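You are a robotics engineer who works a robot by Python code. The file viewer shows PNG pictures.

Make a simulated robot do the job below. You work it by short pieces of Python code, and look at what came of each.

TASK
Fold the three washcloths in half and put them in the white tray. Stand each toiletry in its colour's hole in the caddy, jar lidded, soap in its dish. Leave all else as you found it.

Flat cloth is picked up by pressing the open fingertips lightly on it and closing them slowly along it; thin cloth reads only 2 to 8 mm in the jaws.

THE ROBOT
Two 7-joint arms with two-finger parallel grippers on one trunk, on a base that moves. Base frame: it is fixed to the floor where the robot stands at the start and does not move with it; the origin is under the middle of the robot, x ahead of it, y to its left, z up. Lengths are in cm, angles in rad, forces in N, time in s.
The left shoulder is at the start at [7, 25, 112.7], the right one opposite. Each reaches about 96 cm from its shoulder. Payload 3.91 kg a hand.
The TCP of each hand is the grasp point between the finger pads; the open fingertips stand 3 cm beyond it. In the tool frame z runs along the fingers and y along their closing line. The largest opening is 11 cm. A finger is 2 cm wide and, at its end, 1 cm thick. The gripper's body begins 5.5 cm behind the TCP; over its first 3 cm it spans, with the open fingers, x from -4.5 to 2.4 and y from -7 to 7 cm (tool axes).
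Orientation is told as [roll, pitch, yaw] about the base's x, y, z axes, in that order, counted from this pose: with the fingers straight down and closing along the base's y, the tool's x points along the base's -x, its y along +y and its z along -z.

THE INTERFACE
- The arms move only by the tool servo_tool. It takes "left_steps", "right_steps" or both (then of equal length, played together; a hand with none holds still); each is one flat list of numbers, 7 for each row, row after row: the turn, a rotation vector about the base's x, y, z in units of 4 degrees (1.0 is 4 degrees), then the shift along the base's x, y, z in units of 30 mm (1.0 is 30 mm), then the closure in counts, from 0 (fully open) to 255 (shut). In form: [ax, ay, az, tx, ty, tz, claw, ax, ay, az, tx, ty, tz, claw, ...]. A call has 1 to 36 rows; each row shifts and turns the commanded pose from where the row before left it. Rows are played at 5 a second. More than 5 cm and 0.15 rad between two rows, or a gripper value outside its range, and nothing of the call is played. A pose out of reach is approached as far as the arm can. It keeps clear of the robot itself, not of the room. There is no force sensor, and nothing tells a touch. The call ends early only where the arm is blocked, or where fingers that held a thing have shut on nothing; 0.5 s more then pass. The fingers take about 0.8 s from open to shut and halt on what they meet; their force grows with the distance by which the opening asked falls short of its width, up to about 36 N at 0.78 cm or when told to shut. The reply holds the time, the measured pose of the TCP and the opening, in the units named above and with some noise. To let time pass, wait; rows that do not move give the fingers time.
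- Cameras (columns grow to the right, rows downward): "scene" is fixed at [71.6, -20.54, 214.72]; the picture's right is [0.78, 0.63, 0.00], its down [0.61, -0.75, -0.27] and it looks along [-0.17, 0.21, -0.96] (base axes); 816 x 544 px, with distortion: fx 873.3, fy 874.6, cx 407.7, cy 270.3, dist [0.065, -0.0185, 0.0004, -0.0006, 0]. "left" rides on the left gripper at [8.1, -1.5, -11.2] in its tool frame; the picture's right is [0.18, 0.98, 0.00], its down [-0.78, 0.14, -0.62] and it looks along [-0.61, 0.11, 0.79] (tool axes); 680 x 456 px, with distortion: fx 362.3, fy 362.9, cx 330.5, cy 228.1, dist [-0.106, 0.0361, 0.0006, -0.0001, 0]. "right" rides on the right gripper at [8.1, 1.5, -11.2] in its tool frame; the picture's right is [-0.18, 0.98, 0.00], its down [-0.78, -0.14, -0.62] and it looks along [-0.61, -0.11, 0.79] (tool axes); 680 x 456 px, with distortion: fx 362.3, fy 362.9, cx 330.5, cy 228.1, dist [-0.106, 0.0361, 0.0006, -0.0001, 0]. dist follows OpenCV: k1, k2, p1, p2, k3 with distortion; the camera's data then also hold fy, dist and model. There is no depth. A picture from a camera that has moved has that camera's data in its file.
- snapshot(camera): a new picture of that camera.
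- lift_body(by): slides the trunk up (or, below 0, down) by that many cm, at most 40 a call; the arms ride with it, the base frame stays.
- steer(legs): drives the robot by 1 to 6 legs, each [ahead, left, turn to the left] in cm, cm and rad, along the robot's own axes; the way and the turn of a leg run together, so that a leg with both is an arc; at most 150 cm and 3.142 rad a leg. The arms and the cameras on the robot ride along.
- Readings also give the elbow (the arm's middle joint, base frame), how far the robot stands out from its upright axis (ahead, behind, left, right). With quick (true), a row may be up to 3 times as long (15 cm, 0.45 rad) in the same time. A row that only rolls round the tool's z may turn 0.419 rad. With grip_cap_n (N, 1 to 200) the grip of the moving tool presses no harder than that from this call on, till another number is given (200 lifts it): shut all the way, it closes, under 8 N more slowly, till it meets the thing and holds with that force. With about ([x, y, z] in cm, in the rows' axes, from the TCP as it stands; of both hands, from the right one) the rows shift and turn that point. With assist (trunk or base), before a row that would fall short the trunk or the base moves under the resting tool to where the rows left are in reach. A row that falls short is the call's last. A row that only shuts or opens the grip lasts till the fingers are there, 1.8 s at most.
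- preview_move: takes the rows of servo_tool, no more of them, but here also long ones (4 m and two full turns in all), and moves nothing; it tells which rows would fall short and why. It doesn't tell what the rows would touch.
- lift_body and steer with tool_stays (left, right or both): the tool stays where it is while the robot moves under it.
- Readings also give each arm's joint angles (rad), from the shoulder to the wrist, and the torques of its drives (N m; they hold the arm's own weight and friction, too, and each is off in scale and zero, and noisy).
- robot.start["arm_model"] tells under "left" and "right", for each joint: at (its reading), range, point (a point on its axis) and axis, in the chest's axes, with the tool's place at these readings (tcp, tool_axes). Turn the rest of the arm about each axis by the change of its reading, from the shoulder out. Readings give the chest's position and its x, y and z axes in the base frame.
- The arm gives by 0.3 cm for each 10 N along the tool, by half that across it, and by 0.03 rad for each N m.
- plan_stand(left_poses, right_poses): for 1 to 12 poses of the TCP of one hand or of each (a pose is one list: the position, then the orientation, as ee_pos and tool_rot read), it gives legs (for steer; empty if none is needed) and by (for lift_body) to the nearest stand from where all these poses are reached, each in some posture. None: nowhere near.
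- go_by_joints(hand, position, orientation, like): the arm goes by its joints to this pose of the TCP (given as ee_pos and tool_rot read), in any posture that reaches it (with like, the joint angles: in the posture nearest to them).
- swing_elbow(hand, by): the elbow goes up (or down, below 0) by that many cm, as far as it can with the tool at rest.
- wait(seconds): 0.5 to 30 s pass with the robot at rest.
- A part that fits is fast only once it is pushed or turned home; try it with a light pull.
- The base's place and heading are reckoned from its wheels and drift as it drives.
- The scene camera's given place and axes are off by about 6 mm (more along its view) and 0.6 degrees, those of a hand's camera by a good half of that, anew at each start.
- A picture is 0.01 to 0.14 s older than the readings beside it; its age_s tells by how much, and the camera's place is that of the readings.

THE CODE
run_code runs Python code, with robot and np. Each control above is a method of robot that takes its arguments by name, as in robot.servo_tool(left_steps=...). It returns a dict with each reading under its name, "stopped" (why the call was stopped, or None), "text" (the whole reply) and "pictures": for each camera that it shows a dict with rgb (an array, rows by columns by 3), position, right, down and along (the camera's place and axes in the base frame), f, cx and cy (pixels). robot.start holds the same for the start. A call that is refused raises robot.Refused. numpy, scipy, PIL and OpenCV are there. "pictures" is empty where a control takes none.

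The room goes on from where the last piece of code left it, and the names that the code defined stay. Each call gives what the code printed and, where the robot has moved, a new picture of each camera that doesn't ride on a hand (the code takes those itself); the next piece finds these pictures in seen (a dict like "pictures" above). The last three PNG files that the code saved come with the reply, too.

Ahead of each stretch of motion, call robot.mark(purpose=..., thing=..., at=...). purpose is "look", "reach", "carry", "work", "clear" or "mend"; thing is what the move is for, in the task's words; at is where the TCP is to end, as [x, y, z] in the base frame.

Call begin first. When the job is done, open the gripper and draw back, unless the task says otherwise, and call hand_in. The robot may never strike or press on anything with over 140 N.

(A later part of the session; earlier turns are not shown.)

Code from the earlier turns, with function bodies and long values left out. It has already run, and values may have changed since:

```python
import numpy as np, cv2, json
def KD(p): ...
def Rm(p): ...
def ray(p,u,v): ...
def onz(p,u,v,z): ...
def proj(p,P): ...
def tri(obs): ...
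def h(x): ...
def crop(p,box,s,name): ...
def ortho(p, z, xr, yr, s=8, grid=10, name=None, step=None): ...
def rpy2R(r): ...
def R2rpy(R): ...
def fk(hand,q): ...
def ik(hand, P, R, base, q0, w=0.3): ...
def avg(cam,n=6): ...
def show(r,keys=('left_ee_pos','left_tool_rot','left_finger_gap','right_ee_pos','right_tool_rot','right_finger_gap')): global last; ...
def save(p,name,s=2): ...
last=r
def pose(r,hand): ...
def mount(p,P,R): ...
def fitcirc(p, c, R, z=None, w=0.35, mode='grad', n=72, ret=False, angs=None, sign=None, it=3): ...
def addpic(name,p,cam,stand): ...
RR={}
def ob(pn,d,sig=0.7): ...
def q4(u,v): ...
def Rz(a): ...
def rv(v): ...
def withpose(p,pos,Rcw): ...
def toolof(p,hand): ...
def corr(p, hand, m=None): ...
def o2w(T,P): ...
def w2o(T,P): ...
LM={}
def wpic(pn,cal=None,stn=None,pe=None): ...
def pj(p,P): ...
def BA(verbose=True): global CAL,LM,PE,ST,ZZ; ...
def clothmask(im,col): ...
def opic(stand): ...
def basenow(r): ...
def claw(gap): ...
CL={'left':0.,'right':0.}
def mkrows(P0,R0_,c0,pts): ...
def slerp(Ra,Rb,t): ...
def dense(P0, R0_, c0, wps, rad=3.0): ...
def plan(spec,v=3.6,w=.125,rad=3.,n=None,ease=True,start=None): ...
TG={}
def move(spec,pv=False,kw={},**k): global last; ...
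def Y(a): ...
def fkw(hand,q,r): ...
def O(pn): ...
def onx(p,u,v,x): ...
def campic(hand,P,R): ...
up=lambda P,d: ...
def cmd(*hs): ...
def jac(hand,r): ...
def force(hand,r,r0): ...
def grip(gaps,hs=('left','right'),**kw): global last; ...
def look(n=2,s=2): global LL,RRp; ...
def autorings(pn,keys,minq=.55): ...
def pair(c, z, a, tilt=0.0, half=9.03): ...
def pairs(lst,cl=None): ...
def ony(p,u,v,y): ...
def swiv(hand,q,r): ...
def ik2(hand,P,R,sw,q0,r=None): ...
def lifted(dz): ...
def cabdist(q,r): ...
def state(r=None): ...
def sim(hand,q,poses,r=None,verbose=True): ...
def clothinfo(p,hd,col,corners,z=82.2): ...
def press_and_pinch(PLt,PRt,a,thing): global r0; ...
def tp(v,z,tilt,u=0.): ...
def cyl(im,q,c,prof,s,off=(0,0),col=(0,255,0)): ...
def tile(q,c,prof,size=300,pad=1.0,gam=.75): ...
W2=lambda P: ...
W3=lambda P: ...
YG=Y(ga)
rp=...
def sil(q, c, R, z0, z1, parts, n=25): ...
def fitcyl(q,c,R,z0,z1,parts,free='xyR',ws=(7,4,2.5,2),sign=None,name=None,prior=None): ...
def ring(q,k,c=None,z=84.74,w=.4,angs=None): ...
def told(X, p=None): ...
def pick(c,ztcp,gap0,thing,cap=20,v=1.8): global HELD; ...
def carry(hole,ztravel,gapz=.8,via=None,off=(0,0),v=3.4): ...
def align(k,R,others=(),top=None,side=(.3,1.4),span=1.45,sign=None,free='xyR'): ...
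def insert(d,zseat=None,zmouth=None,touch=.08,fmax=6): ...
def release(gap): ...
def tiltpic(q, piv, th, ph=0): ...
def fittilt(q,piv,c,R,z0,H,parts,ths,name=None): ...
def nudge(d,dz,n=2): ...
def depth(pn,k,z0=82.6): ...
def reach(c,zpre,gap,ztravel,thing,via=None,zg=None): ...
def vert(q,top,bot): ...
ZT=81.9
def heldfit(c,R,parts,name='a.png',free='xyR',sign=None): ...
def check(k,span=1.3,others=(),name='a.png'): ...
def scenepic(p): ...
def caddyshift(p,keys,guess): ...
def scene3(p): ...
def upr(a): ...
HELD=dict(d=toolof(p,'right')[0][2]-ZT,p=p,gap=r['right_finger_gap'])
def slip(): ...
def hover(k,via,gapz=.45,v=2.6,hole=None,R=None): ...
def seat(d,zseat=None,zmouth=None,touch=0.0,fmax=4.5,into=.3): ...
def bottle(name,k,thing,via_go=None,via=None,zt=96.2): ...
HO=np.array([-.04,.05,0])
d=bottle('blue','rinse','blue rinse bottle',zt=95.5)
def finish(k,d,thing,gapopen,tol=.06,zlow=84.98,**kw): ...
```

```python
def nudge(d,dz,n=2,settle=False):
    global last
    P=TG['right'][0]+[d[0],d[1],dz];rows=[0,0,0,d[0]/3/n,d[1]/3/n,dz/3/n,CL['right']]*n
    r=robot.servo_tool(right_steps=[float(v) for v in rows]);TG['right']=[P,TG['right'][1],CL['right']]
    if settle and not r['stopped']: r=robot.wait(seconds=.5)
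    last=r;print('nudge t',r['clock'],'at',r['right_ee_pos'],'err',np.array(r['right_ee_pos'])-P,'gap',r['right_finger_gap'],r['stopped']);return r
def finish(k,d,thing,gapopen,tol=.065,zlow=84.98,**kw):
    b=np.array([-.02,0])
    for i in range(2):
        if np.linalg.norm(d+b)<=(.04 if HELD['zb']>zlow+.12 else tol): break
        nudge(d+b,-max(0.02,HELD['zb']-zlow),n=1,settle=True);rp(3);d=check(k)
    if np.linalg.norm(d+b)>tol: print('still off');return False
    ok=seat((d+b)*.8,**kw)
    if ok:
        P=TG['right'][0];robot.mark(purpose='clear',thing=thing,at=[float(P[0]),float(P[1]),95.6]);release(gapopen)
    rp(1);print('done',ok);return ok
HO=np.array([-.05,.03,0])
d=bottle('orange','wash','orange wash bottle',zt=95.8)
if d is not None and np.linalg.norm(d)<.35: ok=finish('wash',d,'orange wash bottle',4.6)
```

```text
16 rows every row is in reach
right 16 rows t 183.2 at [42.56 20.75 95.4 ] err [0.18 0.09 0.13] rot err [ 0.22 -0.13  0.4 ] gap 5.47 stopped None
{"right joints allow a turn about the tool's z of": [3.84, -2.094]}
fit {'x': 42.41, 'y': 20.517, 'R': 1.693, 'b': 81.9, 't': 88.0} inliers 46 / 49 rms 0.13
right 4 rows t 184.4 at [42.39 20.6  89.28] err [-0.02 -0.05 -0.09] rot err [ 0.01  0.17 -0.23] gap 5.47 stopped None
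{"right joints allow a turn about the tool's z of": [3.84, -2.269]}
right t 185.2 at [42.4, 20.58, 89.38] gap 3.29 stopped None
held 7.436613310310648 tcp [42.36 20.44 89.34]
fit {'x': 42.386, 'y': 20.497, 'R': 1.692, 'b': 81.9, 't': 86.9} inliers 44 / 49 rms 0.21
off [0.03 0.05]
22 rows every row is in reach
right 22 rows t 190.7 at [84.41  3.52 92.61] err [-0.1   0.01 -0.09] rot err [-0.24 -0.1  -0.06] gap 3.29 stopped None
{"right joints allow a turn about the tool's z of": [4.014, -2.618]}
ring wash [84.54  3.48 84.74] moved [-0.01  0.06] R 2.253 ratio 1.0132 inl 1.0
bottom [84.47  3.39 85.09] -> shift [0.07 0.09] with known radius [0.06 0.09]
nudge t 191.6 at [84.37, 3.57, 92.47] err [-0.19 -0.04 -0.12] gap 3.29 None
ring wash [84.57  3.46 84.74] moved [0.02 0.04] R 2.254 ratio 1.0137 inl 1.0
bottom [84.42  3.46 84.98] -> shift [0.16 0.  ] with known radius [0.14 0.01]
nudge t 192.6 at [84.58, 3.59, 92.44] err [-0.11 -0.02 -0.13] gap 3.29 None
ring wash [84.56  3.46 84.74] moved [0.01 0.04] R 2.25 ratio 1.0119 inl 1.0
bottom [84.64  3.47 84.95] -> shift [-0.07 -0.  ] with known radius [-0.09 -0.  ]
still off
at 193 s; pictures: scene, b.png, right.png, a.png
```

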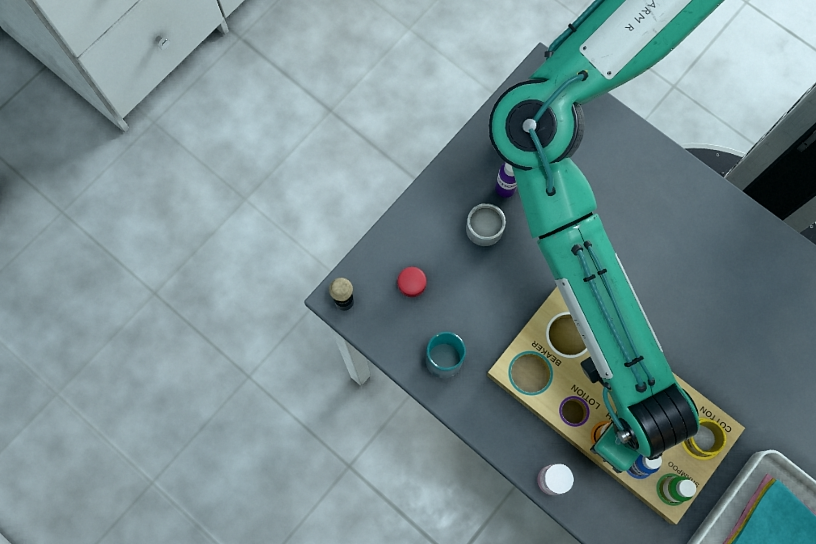

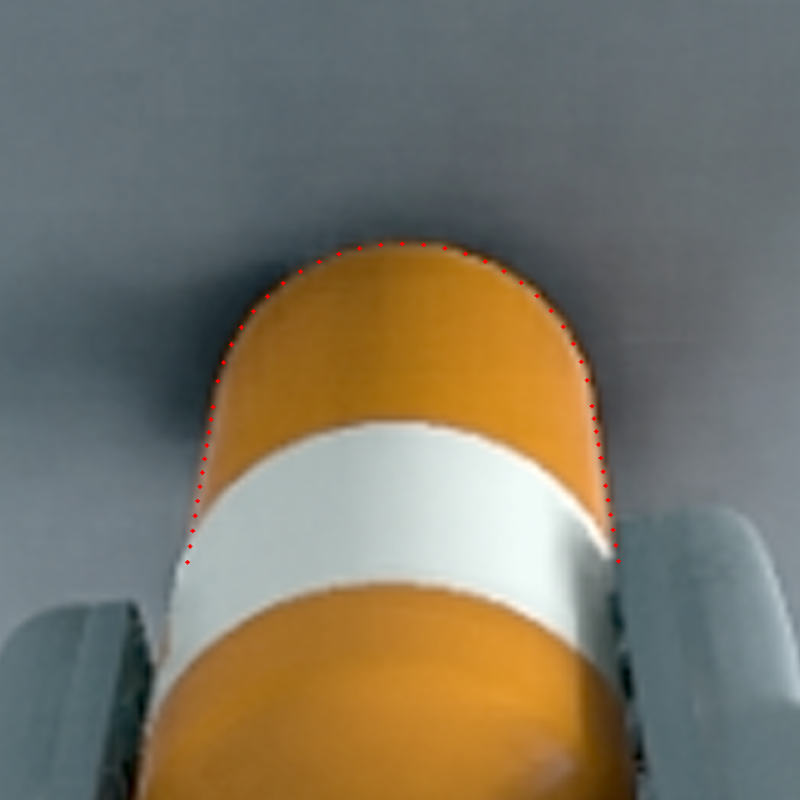

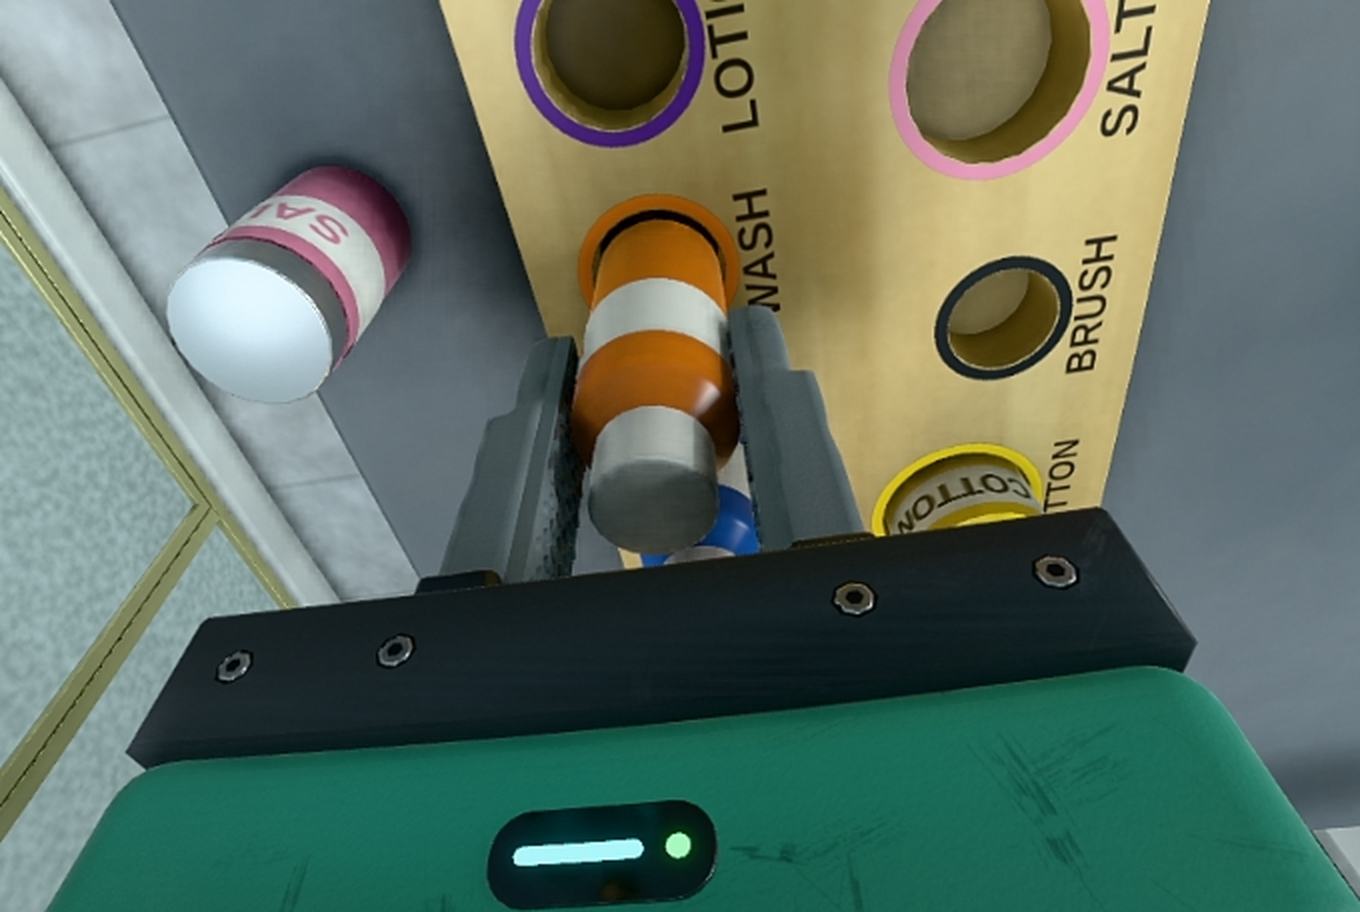

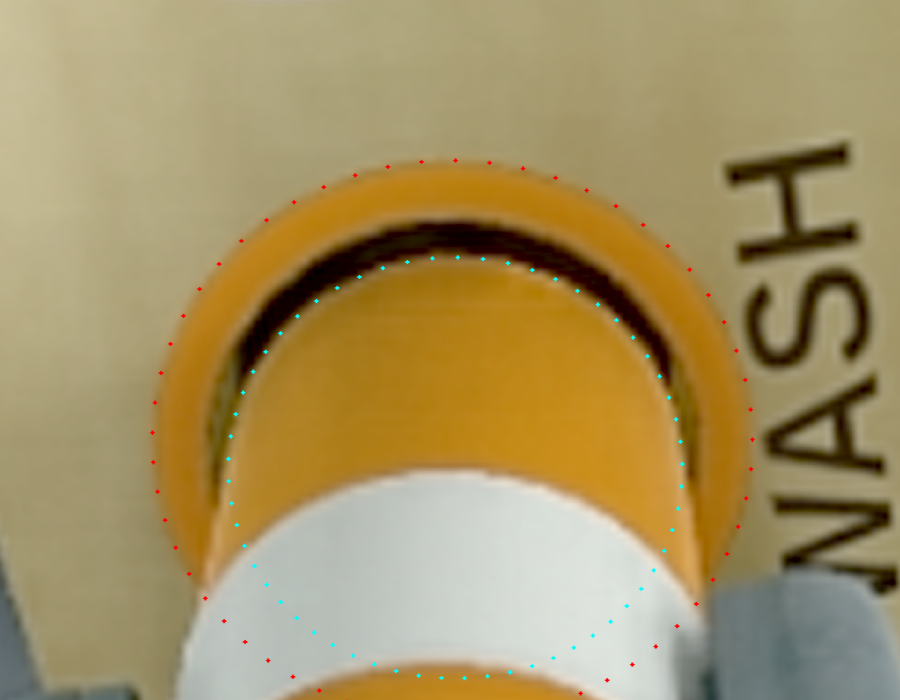

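```python
nudge([-.07,0],-.08,n=1,settle=True);rp(3);d=check('wash')
if np.linalg.norm(d+[-.02,0])<.085:
    ok=seat((d+[-.02,0])*.6)
    if ok:
        P=TG['right'][0];robot.mark(purpose='clear',thing='orange wash bottle',at=[float(P[0]),float(P[1]),95.6]);release(4.6)
    rp(1)
```

```text
nudge t 193.8 at [84.48, 3.57, 92.43] err [-0.14 -0.04 -0.06] gap 3.29 None
ring wash [84.58  3.46 84.74] moved [0.03 0.03] R 2.256 ratio 1.0144 inl 1.0
bottom [84.52  3.46 84.94] -> shift [0.06 0.  ] with known radius [0.05 0.01]
nudge t 194.7 at [84.51, 3.62, 91.9] err [-0.13  0.   -0.09] gap 3.29 None
mouth force [-1.4   1.43  2.41] held back -0.03
right 4 rows t 195.8 at [84.56  3.64 90.32] err [-0.08  0.02  0.14] rot err [-0.29  0.02 -0.06] gap 3.29 stopped None
{"right joints allow a turn about the tool's z of": [4.014, -2.618]}
seat force [-1.64  0.74  6.98] held back 0.2
right t 196.4 at [84.62, 3.57, 90.04] gap 4.6 stopped None
at 196 s; pictures: scene, a.png, right.png
```

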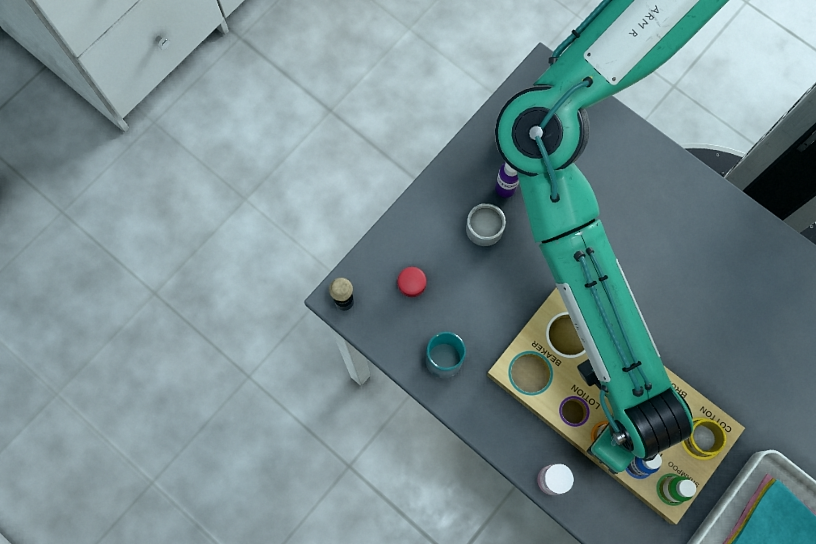

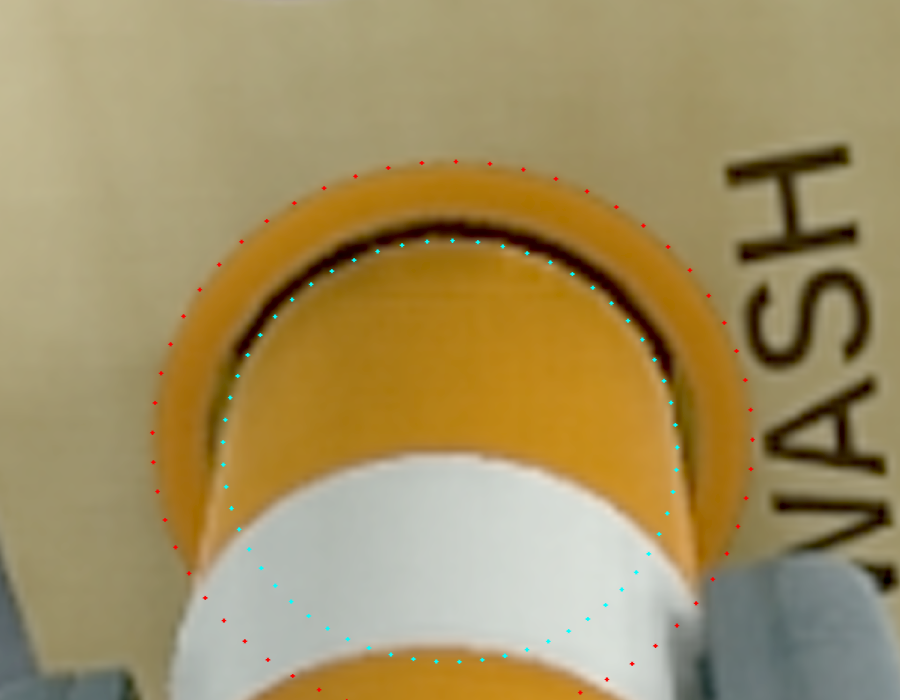

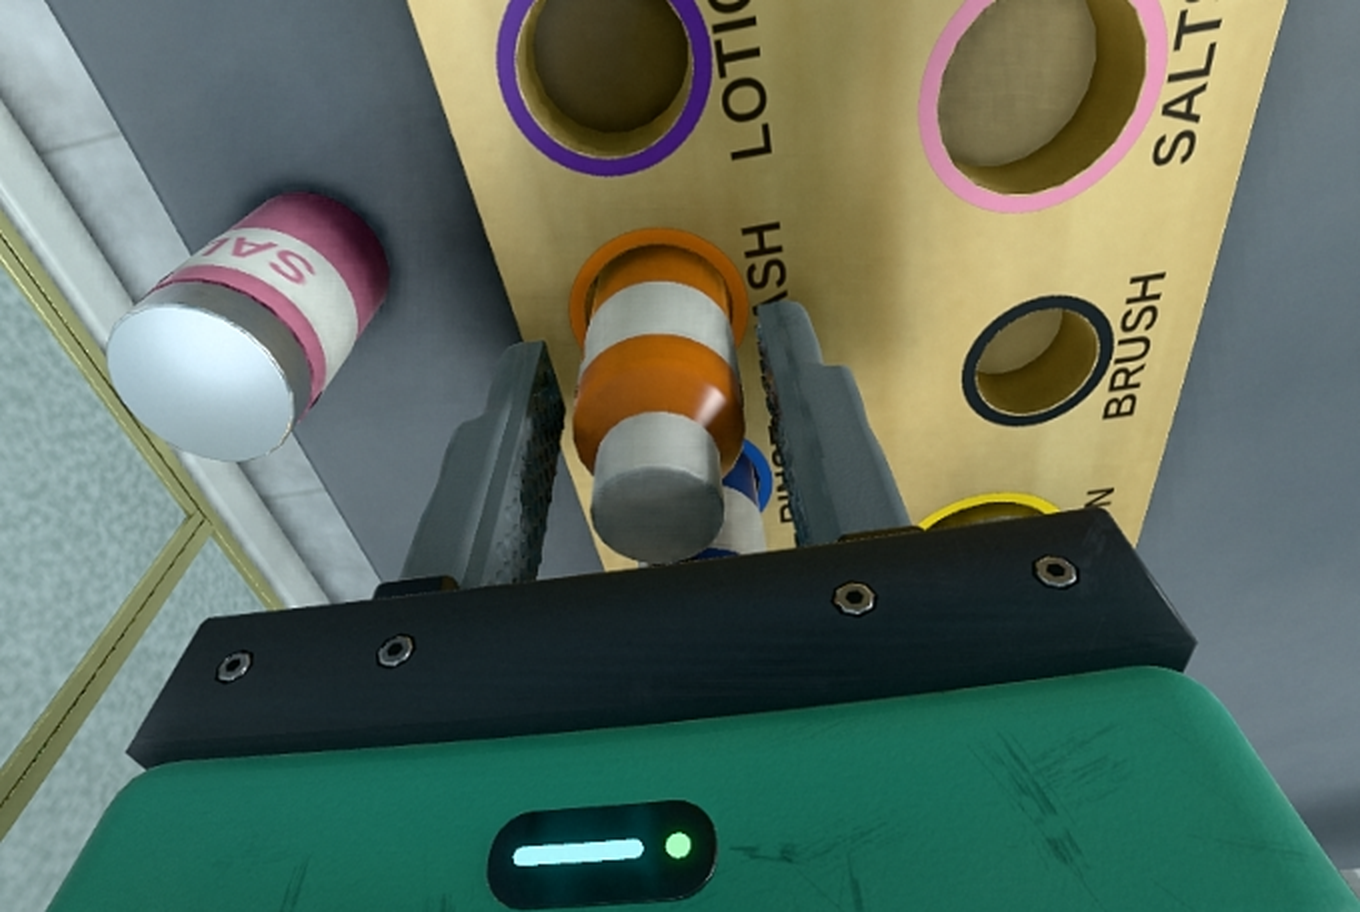

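```python
print({k:np.round(W3(v),2) for k,v in LM.items()}); print(RR)
print(state())
```

```text
{'beaker': array([58.63, -0.97, 89.29]), 'blue': array([60.12, 13.86, 91.17]), 'dish': array([51.42, 20.25, 85.08]), 'green': array([49.46, 45.98, 91.1 ]), 'h_beaker': array([70.43,  4.61, 84.74]), 'h_brush': array([88.44, 12.9 , 84.74]), 'h_c1': array([66.25, 18.48, 84.74]), 'h_c2': array([100.15,  16.52,  84.74]), 'h_c3': array([99.1 , -0.92, 84.74]), 'h_c4': array([65.31,  0.94, 84.74]), 'h_cotton': array([95.88, 11.47, 84.74]), 'h_lotion': array([78.79,  3.73, 84.74]), 'h_rinse': array([90.4 ,  3.07, 84.74]), 'h_salts': array([81.42, 12.69, 84.74]), 'h_shampoo': array([96.18,  2.74, 84.74]), 'h_soap': array([71.91, 12.94, 84.74]), 'h_wash': array([84.6 ,  3.39, 84.74]), 'jar': array([71.25, -4.12, 86.17]), 'knob': array([46.38, 36.48, 84.02]), 'orange': array([42.38, 20.53, 91.06]), 'purple': array([50.26, 27.94, 91.27]), 'salts': array([81.88, -5.99, 88.19]), 't_pA': array([55.11, 49.98, 82.21]), 't_pB': array([79.86, 48.08, 82.21]), 't_pC': array([77.73, 22.98, 82.21]), 't_pD': array([52.92, 24.81, 82.21]), 't_tA': array([84.19, 48.21, 82.21]), 't_tC': array([105.37,  20.16,  82.21]), 't_tD': array([80.73, 23.34, 82.21]), 't_yC': array([134.58,  18.73,  82.21]), 't_yD': array([109.84,  20.2 ,  82.21])}
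{'soap': np.float64(3.519080596283427), 'salts': np.float64(2.643420858523239), 'brush': np.float64(2.001697675365862), 'cotton': np.float64(3.0472929989201023), 'beaker': np.float64(3.327222140451276), 'lotion': np.float64(2.212691051250407), 'wash': np.float64(2.2238564856777723), 'rinse': np.float64(2.216935835326539), 'shampoo': np.float64(2.2221768921981515)}
qL [-0.25  0.29  0.26  2.25  0.39 -1.89 -1.56] elbow [125.64, 56.9, 103.11] swivel -65 cab 29.2 | qR [ 1.05  0.17 -1.65  1.27  1.11 -1.28 -0.41] [54.42, 22.2, 120.8] chest [88.77, 59.8, 140.54] [88.81, 60.5, -1.678]
None
at 196 s; pictures: none, as the robot has not moved
```

```python
d=bottle('purple','lotion','purple lotion bottle',zt=95.8);print(d)
```

```text
13 rows every row is in reach
right 13 rows t 200.2 at [50.23 28.01 95.22] err [-0.03 -0.06 -0.05] rot err [-0.14 -0.28 -0.23] gap 5.2 stopped None
{"right joints allow a turn about the tool's z of": [3.665, -2.618]}
fit {'x': 50.321, 'y': 27.95, 'R': 1.657, 'b': 81.9, 't': 88.0} inliers 40 / 49 rms 0.17
right 4 rows t 201.3 at [50.34 28.07 89.36] err [ 0.02 -0.01 -0.01] rot err [-0.08  0.41 -0.23] gap 5.2 stopped None
{"right joints allow a turn about the tool's z of": [3.665, -2.793]}
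right t 202.1 at [50.35, 28.07, 89.38] gap 3.29 stopped None
held 7.421235416388512 tcp [50.34 27.94 89.32]
fit {'x': 50.314, 'y': 27.916, 'R': 1.682, 'b': 81.9, 't': 86.9} inliers 45 / 49 rms 0.16
off [-0.02 -0.03]
19 rows every row is in reach
right 19 rows t 207.0 at [78.66  3.89 92.73] err [-0.06 -0.04  0.05] rot err [ 0.03  0.4  -0.23] gap 3.29 stopped None
{"right joints allow a turn about the tool's z of": [4.189, -2.618]}
ring lotion [78.72  3.77 84.74] moved [-0.02  0.01] R 2.238 ratio 1.0113 inl 1.0
bottom [78.61  3.74 85.21] -> shift [0.11 0.03] with known radius [0.1  0.03]
[0.11 0.03]
at 207 s; pictures: scene, b.png, right.png, a.png
```

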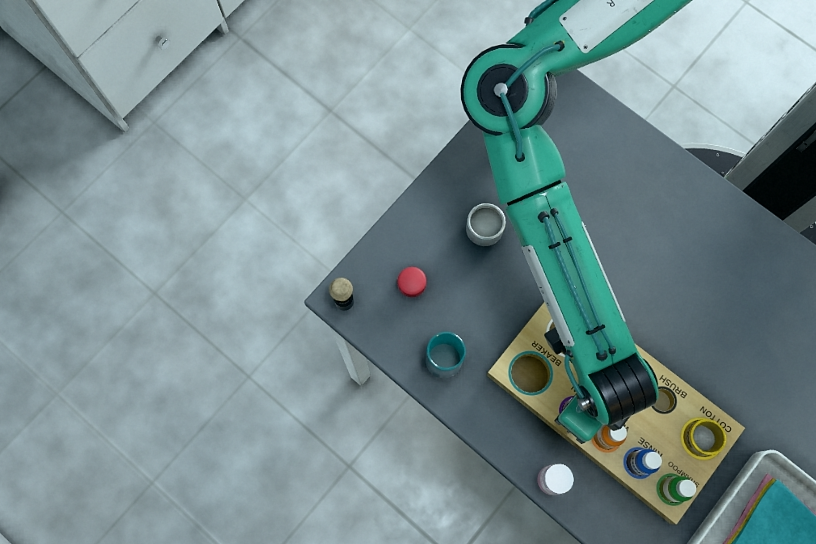

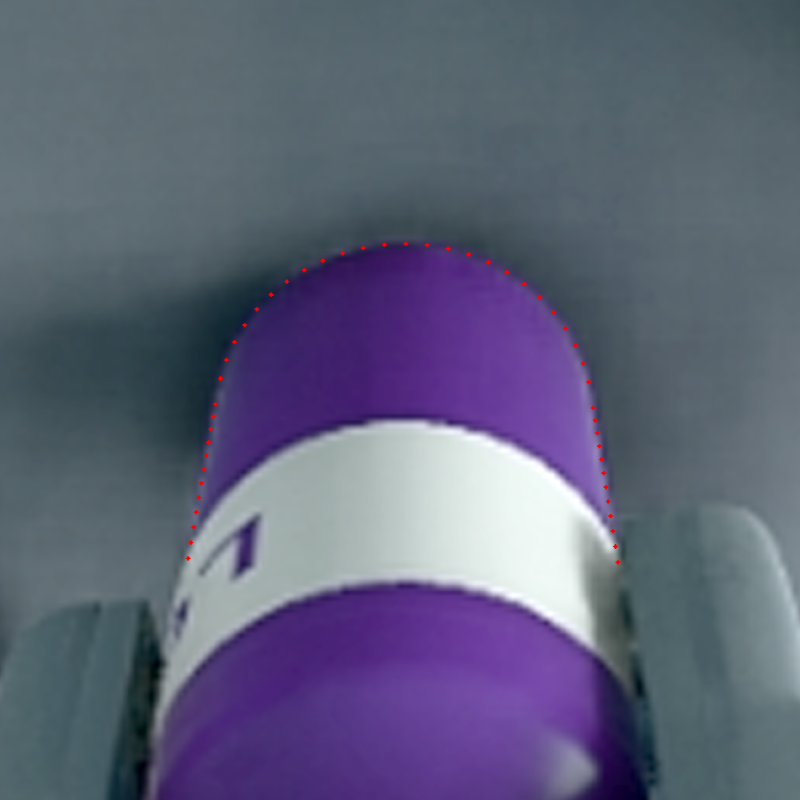

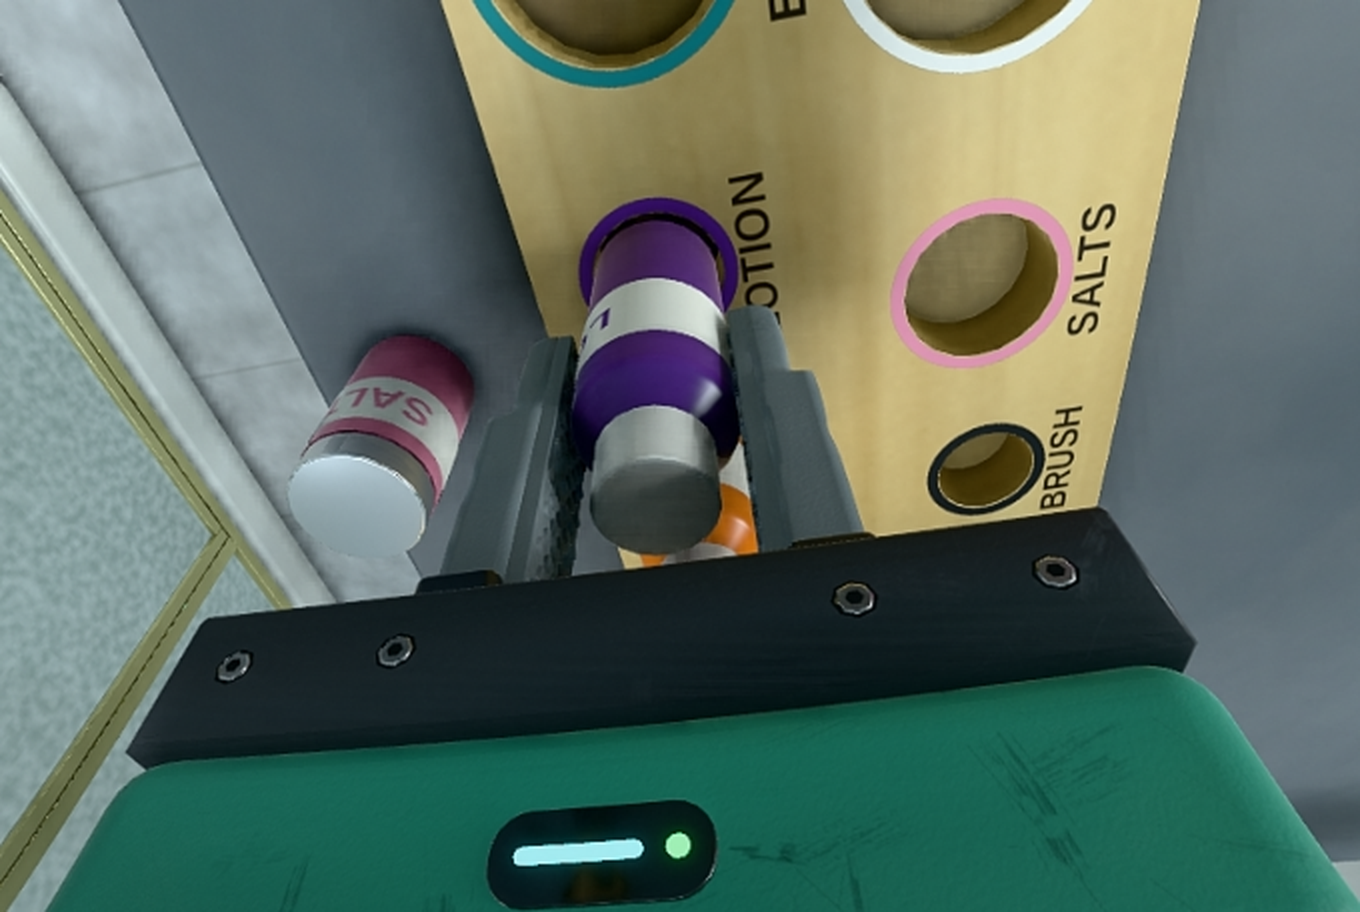

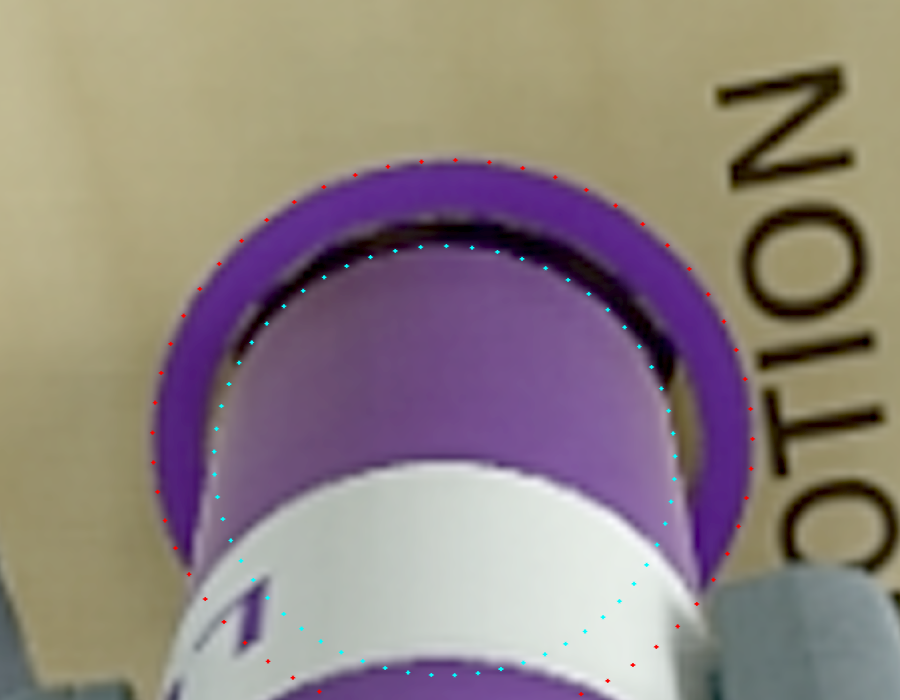

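```python
finish('lotion',d,'purple lotion bottle',4.6)
```

```text
nudge t 208.1 at [78.75, 3.94, 92.42] err [-0.06 -0.02 -0.03] gap 3.29 None
ring lotion [78.79  3.77 84.74] moved [0.05 0.02] R 2.231 ratio 1.0082 inl 1.0
bottom [78.72  3.78 84.95] -> shift [ 0.07 -0.  ] with known radius [ 0.06 -0.  ]
nudge t 208.9 at [78.79, 3.96, 91.93] err [-0.06  0.   -0.01] gap 3.29 None
mouth force [-0.97  0.72  1.77] held back 0.02
right 4 rows t 209.9 at [78.78  3.93 90.25] err [-0.07 -0.03  0.12] rot err [ 0.14  0.39 -0.11] gap 3.29 stopped None
{"right joints allow a turn about the tool's z of": [4.189, -2.618]}
seat force [-0.49 -0.35  5.57] held back 0.15
right t 210.9 at [78.81, 3.92, 90.14] gap 4.58 stopped None
done True
at 211 s; pictures: scene, a.png, right.png
```

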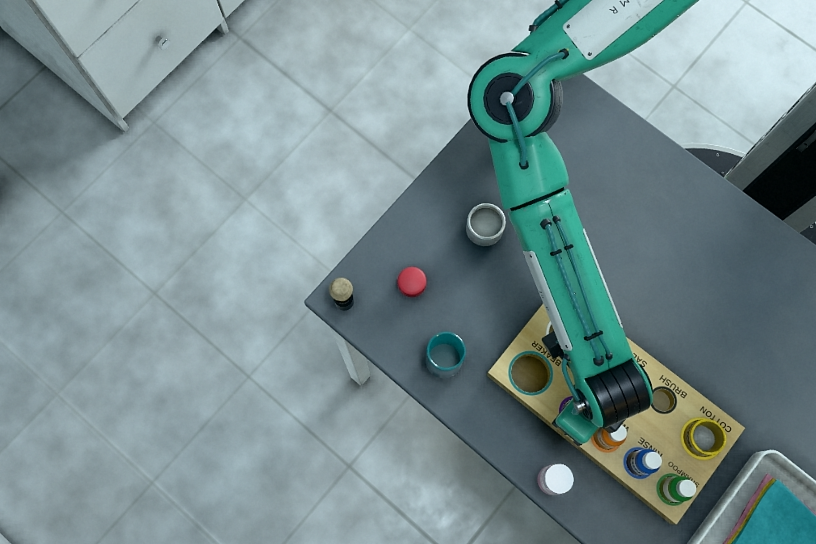

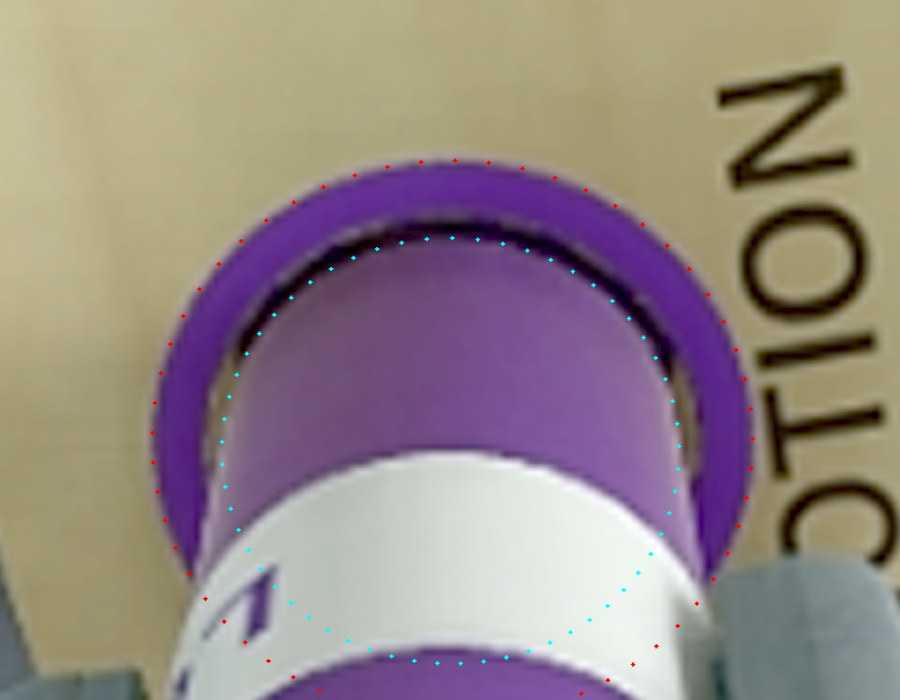

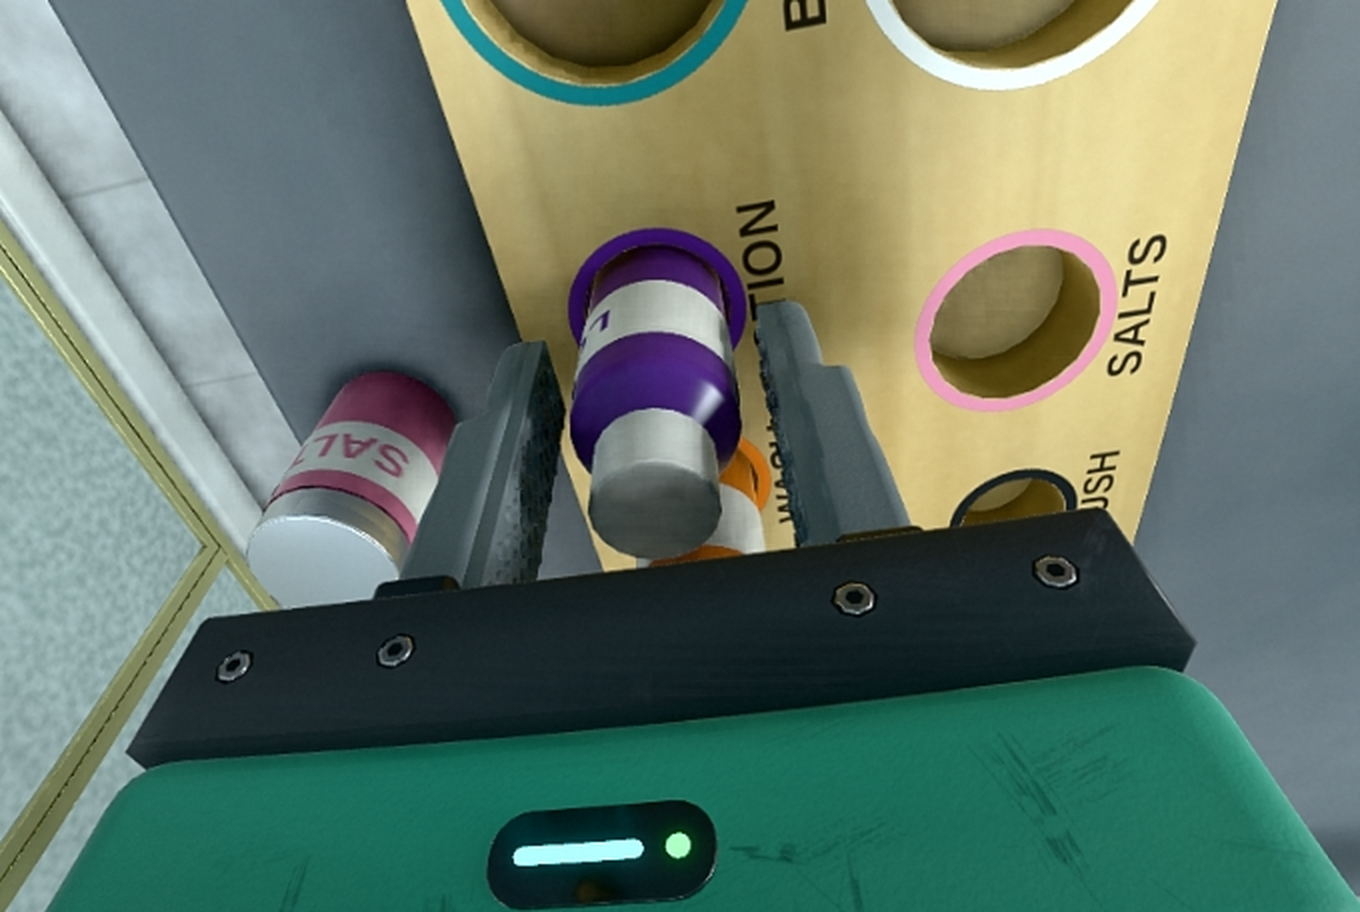

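```python
def reach2(c,zpre,gap,ztravel,thing,via=(),zg=None,R=None):
    R=YG if R is None else R
    P=told([c[0],c[1],zpre]);P0=TG['right'][0];w=[]
    if P0[2]<ztravel-.5:w.append(([P0[0],P0[1],ztravel],TG['right'][1],None))
    w+=[(np.array(x,float),R,claw(gap)) for x in via]
    w.append((P,R,claw(gap)))
    r=move({'right':w},pv=True,v=4,rad=3,start=cmd('right'))
    if 'every row' in r['text']:
        robot.mark(purpose='reach',thing=thing,at=[float(P[0]),float(P[1]),float(zg or zpre)])
        r=move({'right':w},v=4,rad=3,start=cmd('right'));rp(3)
    return r
g=W3(LM['knob'])
r=reach2(g,88.8,3.8,95.8,"jar's lid",via=[[70,13,95.8],[48.5,34.3,92]],zg=86.2)
crop(RP,(230,100,450,280),5,'a.png')
```

```text
15 rows every row is in reach
right 15 rows t 214.9 at [46.32 36.5  88.83] err [-0.06 -0.11 -0.04] rot err [-0.14  0.41 -0.17] gap 3.77 stopped None
{"right joints allow a turn about the tool's z of": [3.491, -2.618]}
at 215 s; pictures: scene, right.png, a.png
```

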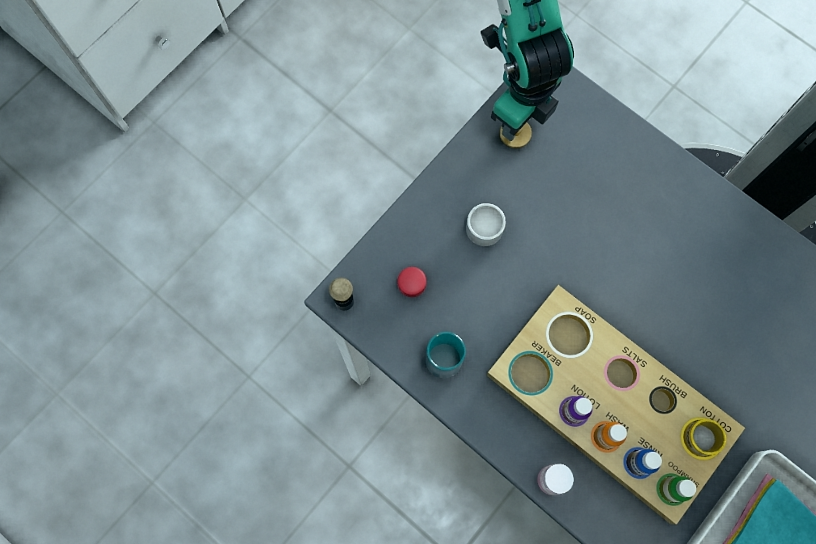

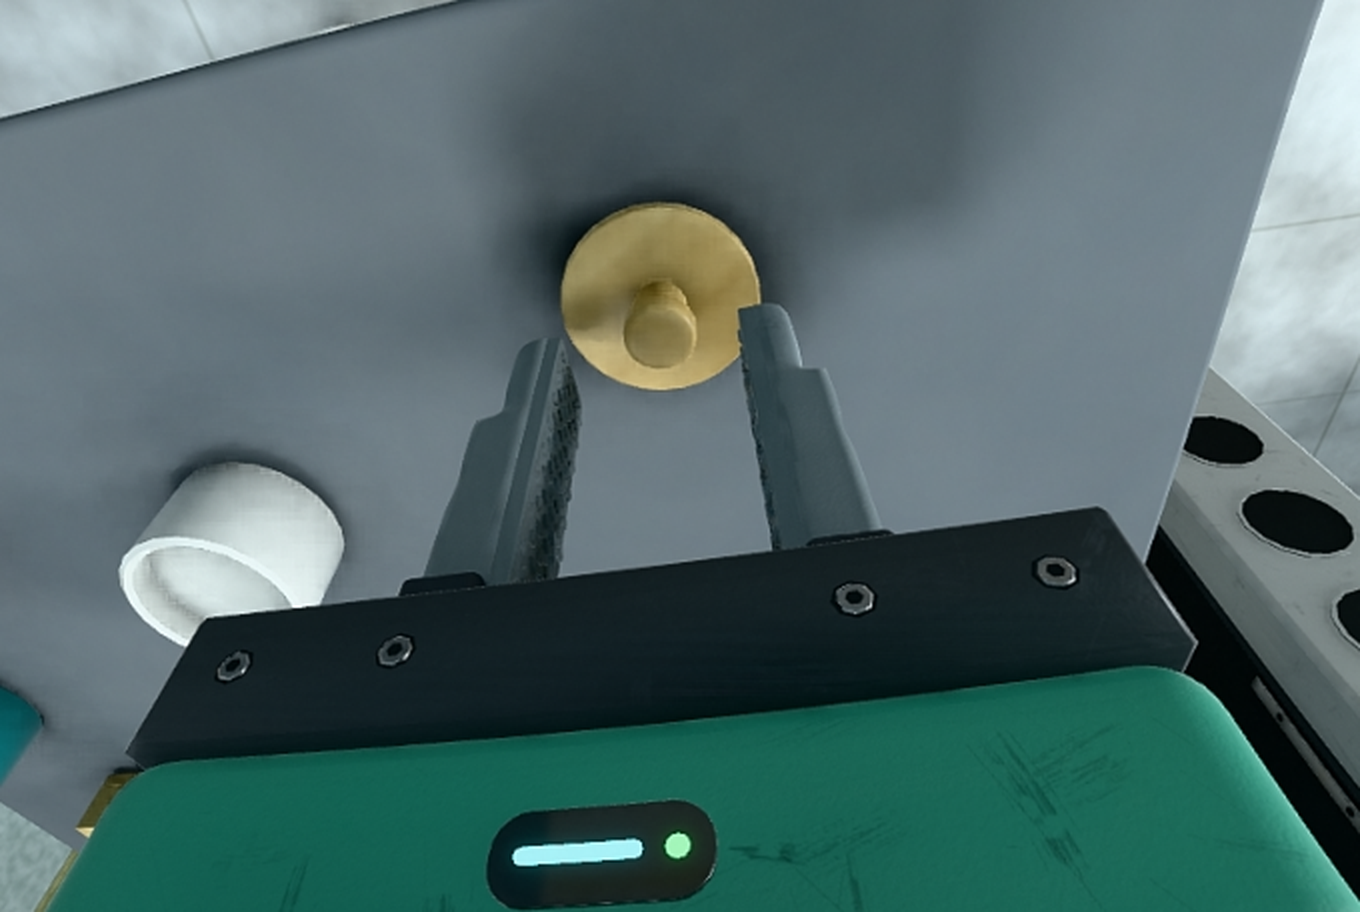

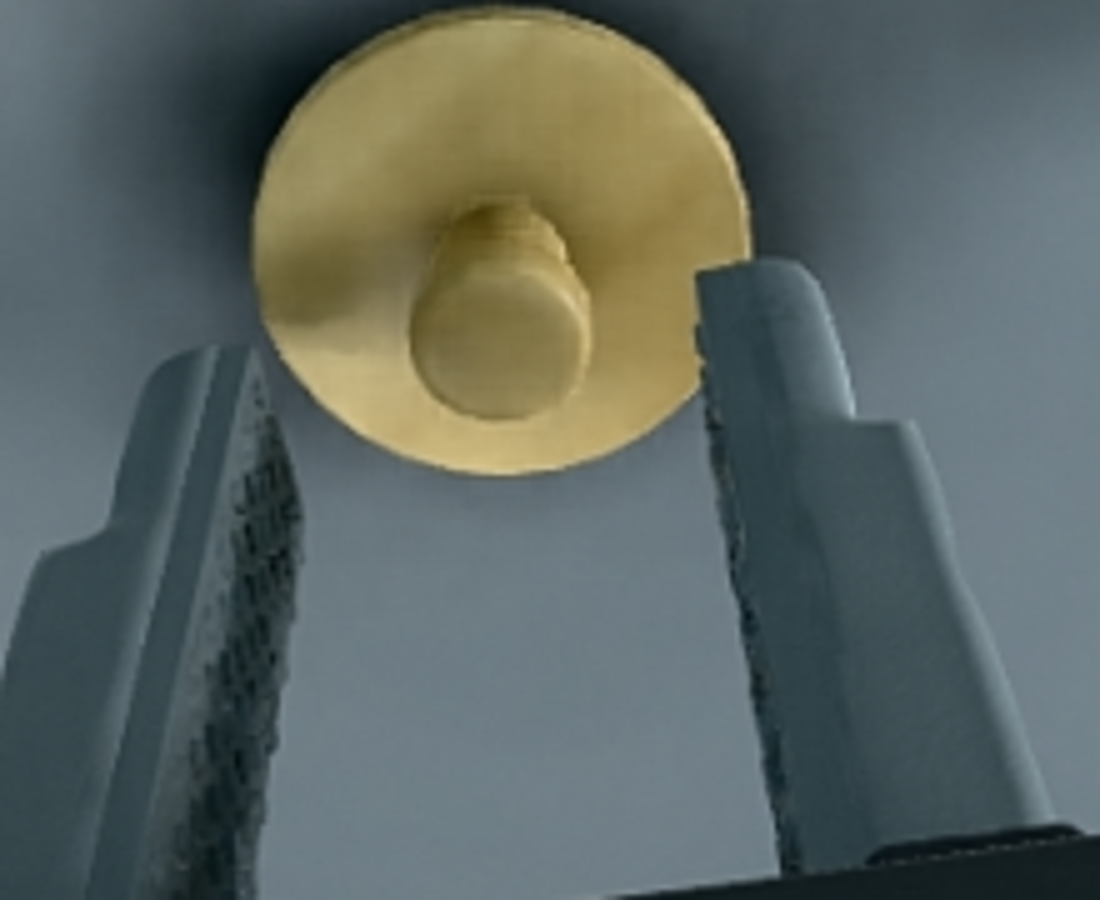

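```python
q=corr(RP,'right');QL0=q;print(q['position'],toolof(RP,'right')[0])
for z in (82.3,82.6,82.9,83.2):
    c,R,s=fitcirc(q,[g[0],g[1],z],2.6,w=.5,sign=[0,0,-1]);print('disc',z,c,R,s)
for z in (84.1,84.5,84.9):
    c0=onz(q,230+501/5,100+346/5,z);c,R,s=fitcirc(q,c0,.85,w=.2,angs=np.linspace(-1.9,1.9,40));print('knob',z,c0,c,R,s)
S=scene3(avg('scene',4));crop(S,(490,110,545,165),16,'b.png')
for z in (82.3,82.6,82.9,83.2):
    c,R,s=fitcirc(S,[g[0],g[1],z],2.6,w=.6,sign=[0,0,-1],angs=np.linspace(-2.2,1.2,50));print('scene disc',z,c,R,s)
```

```text
[38.29 38.63 99.93] [46.31 36.4  88.76]
disc 82.3 [46.56 36.39 82.3 ] 2.7011413722018807 0.9027777777777778
disc 82.6 [46.42 36.42 82.6 ] 2.6550398596444604 0.9027777777777778
disc 82.9 [46.28 36.46 82.9 ] 2.608999068910127 0.9027777777777778
disc 83.2 [46.14 36.5  83.2 ] 2.5629350278675482 0.9027777777777778
knob 84.1 [46.65 36.39 84.1 ] [46.57 36.37 84.1 ] 0.9047392078293021 0.875
knob 84.5 [46.44 36.44 84.5 ] [46.36 36.43 84.5 ] 0.8819537408889475 0.85
knob 84.9 [46.22 36.5  84.9 ] [46.15 36.48 84.9 ] 0.8604024803565464 0.85
scene disc 82.3 [46.2  36.59 82.3 ] 2.676122203234216 0.86
scene disc 82.6 [46.25 36.46 82.6 ] 2.666875913676022 0.86
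scene disc 82.9 [46.28 36.34 82.9 ] 2.674011233084024 0.82
scene disc 83.2 [46.34 36.19 83.2 ] 2.657195228246343 0.86
at 215 s; pictures: b.png
```

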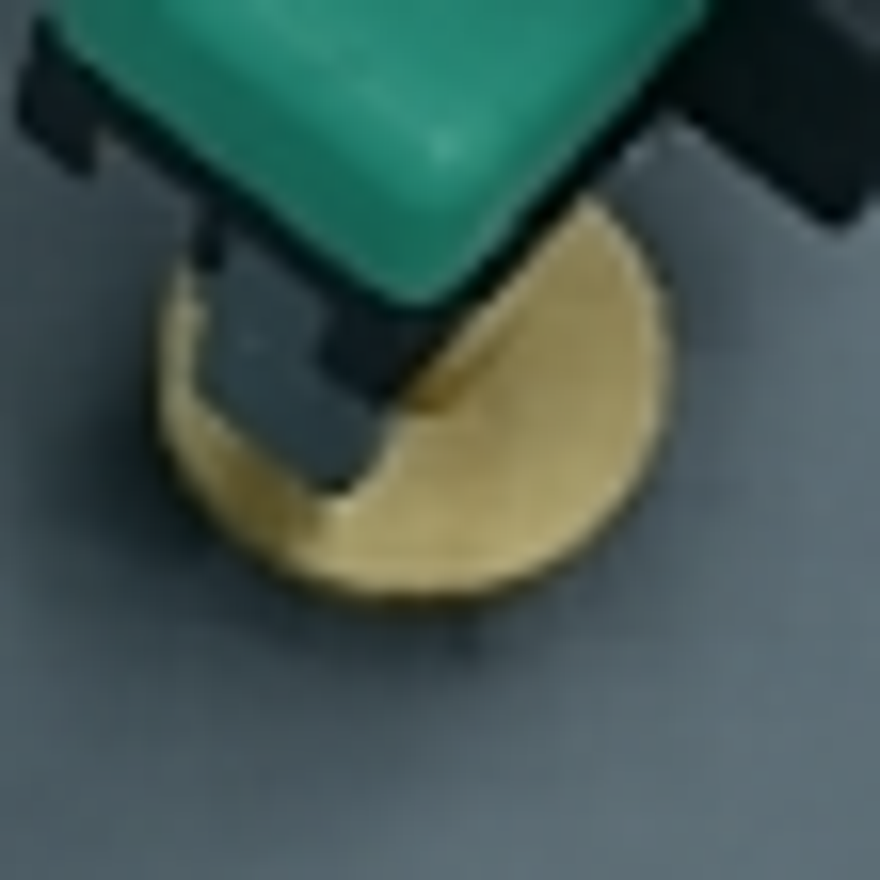

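```python
r=pick((46.37,36.46),86.2,3.8,"jar's lid",cap=200,v=1.5)
crop(RP,(230,100,450,280),5,'a.png')
q=corr(RP,'right');QL1=q
for z in (82.3,82.6,82.9,83.2):
    c0,R0,s=fitcirc(QL0,[g[0],g[1],z],2.6,w=.5,sign=[0,0,-1]);c,R,s=fitcirc(q,c0,R0,w=.4,sign=[0,0,-1]);print('disc',z,c0,R0,c,R,s)
```

```text
right 3 rows t 215.9 at [46.43 36.65 86.26] err [ 0.06  0.06 -0.01] rot err [ 0.17 -0.07  0.17] gap 3.77 stopped None
{"right joints allow a turn about the tool's z of": [3.665, -2.793]}
right t 216.5 at [46.38, 36.57, 86.25] gap 1.61 stopped None
held 4.286515455680075 tcp [46.36 36.44 86.19]
disc 82.3 [46.56 36.39 82.3 ] 2.7011413722018807 [46.5  36.39 82.3 ] 2.707472258763024 0.7083333333333334
disc 82.6 [46.42 36.42 82.6 ] 2.6550398596444604 [46.33 36.43 82.6 ] 2.652728151427115 0.7083333333333334
disc 82.9 [46.28 36.46 82.9 ] 2.608999068910127 [46.16 36.48 82.9 ] 2.597473831296502 0.7083333333333334
disc 83.2 [46.14 36.5  83.2 ] 2.5629350278675482 [46.   36.52 83.2 ] 2.544409811901494 0.7083333333333334
at 217 s; pictures: scene, right.png, a.png
```

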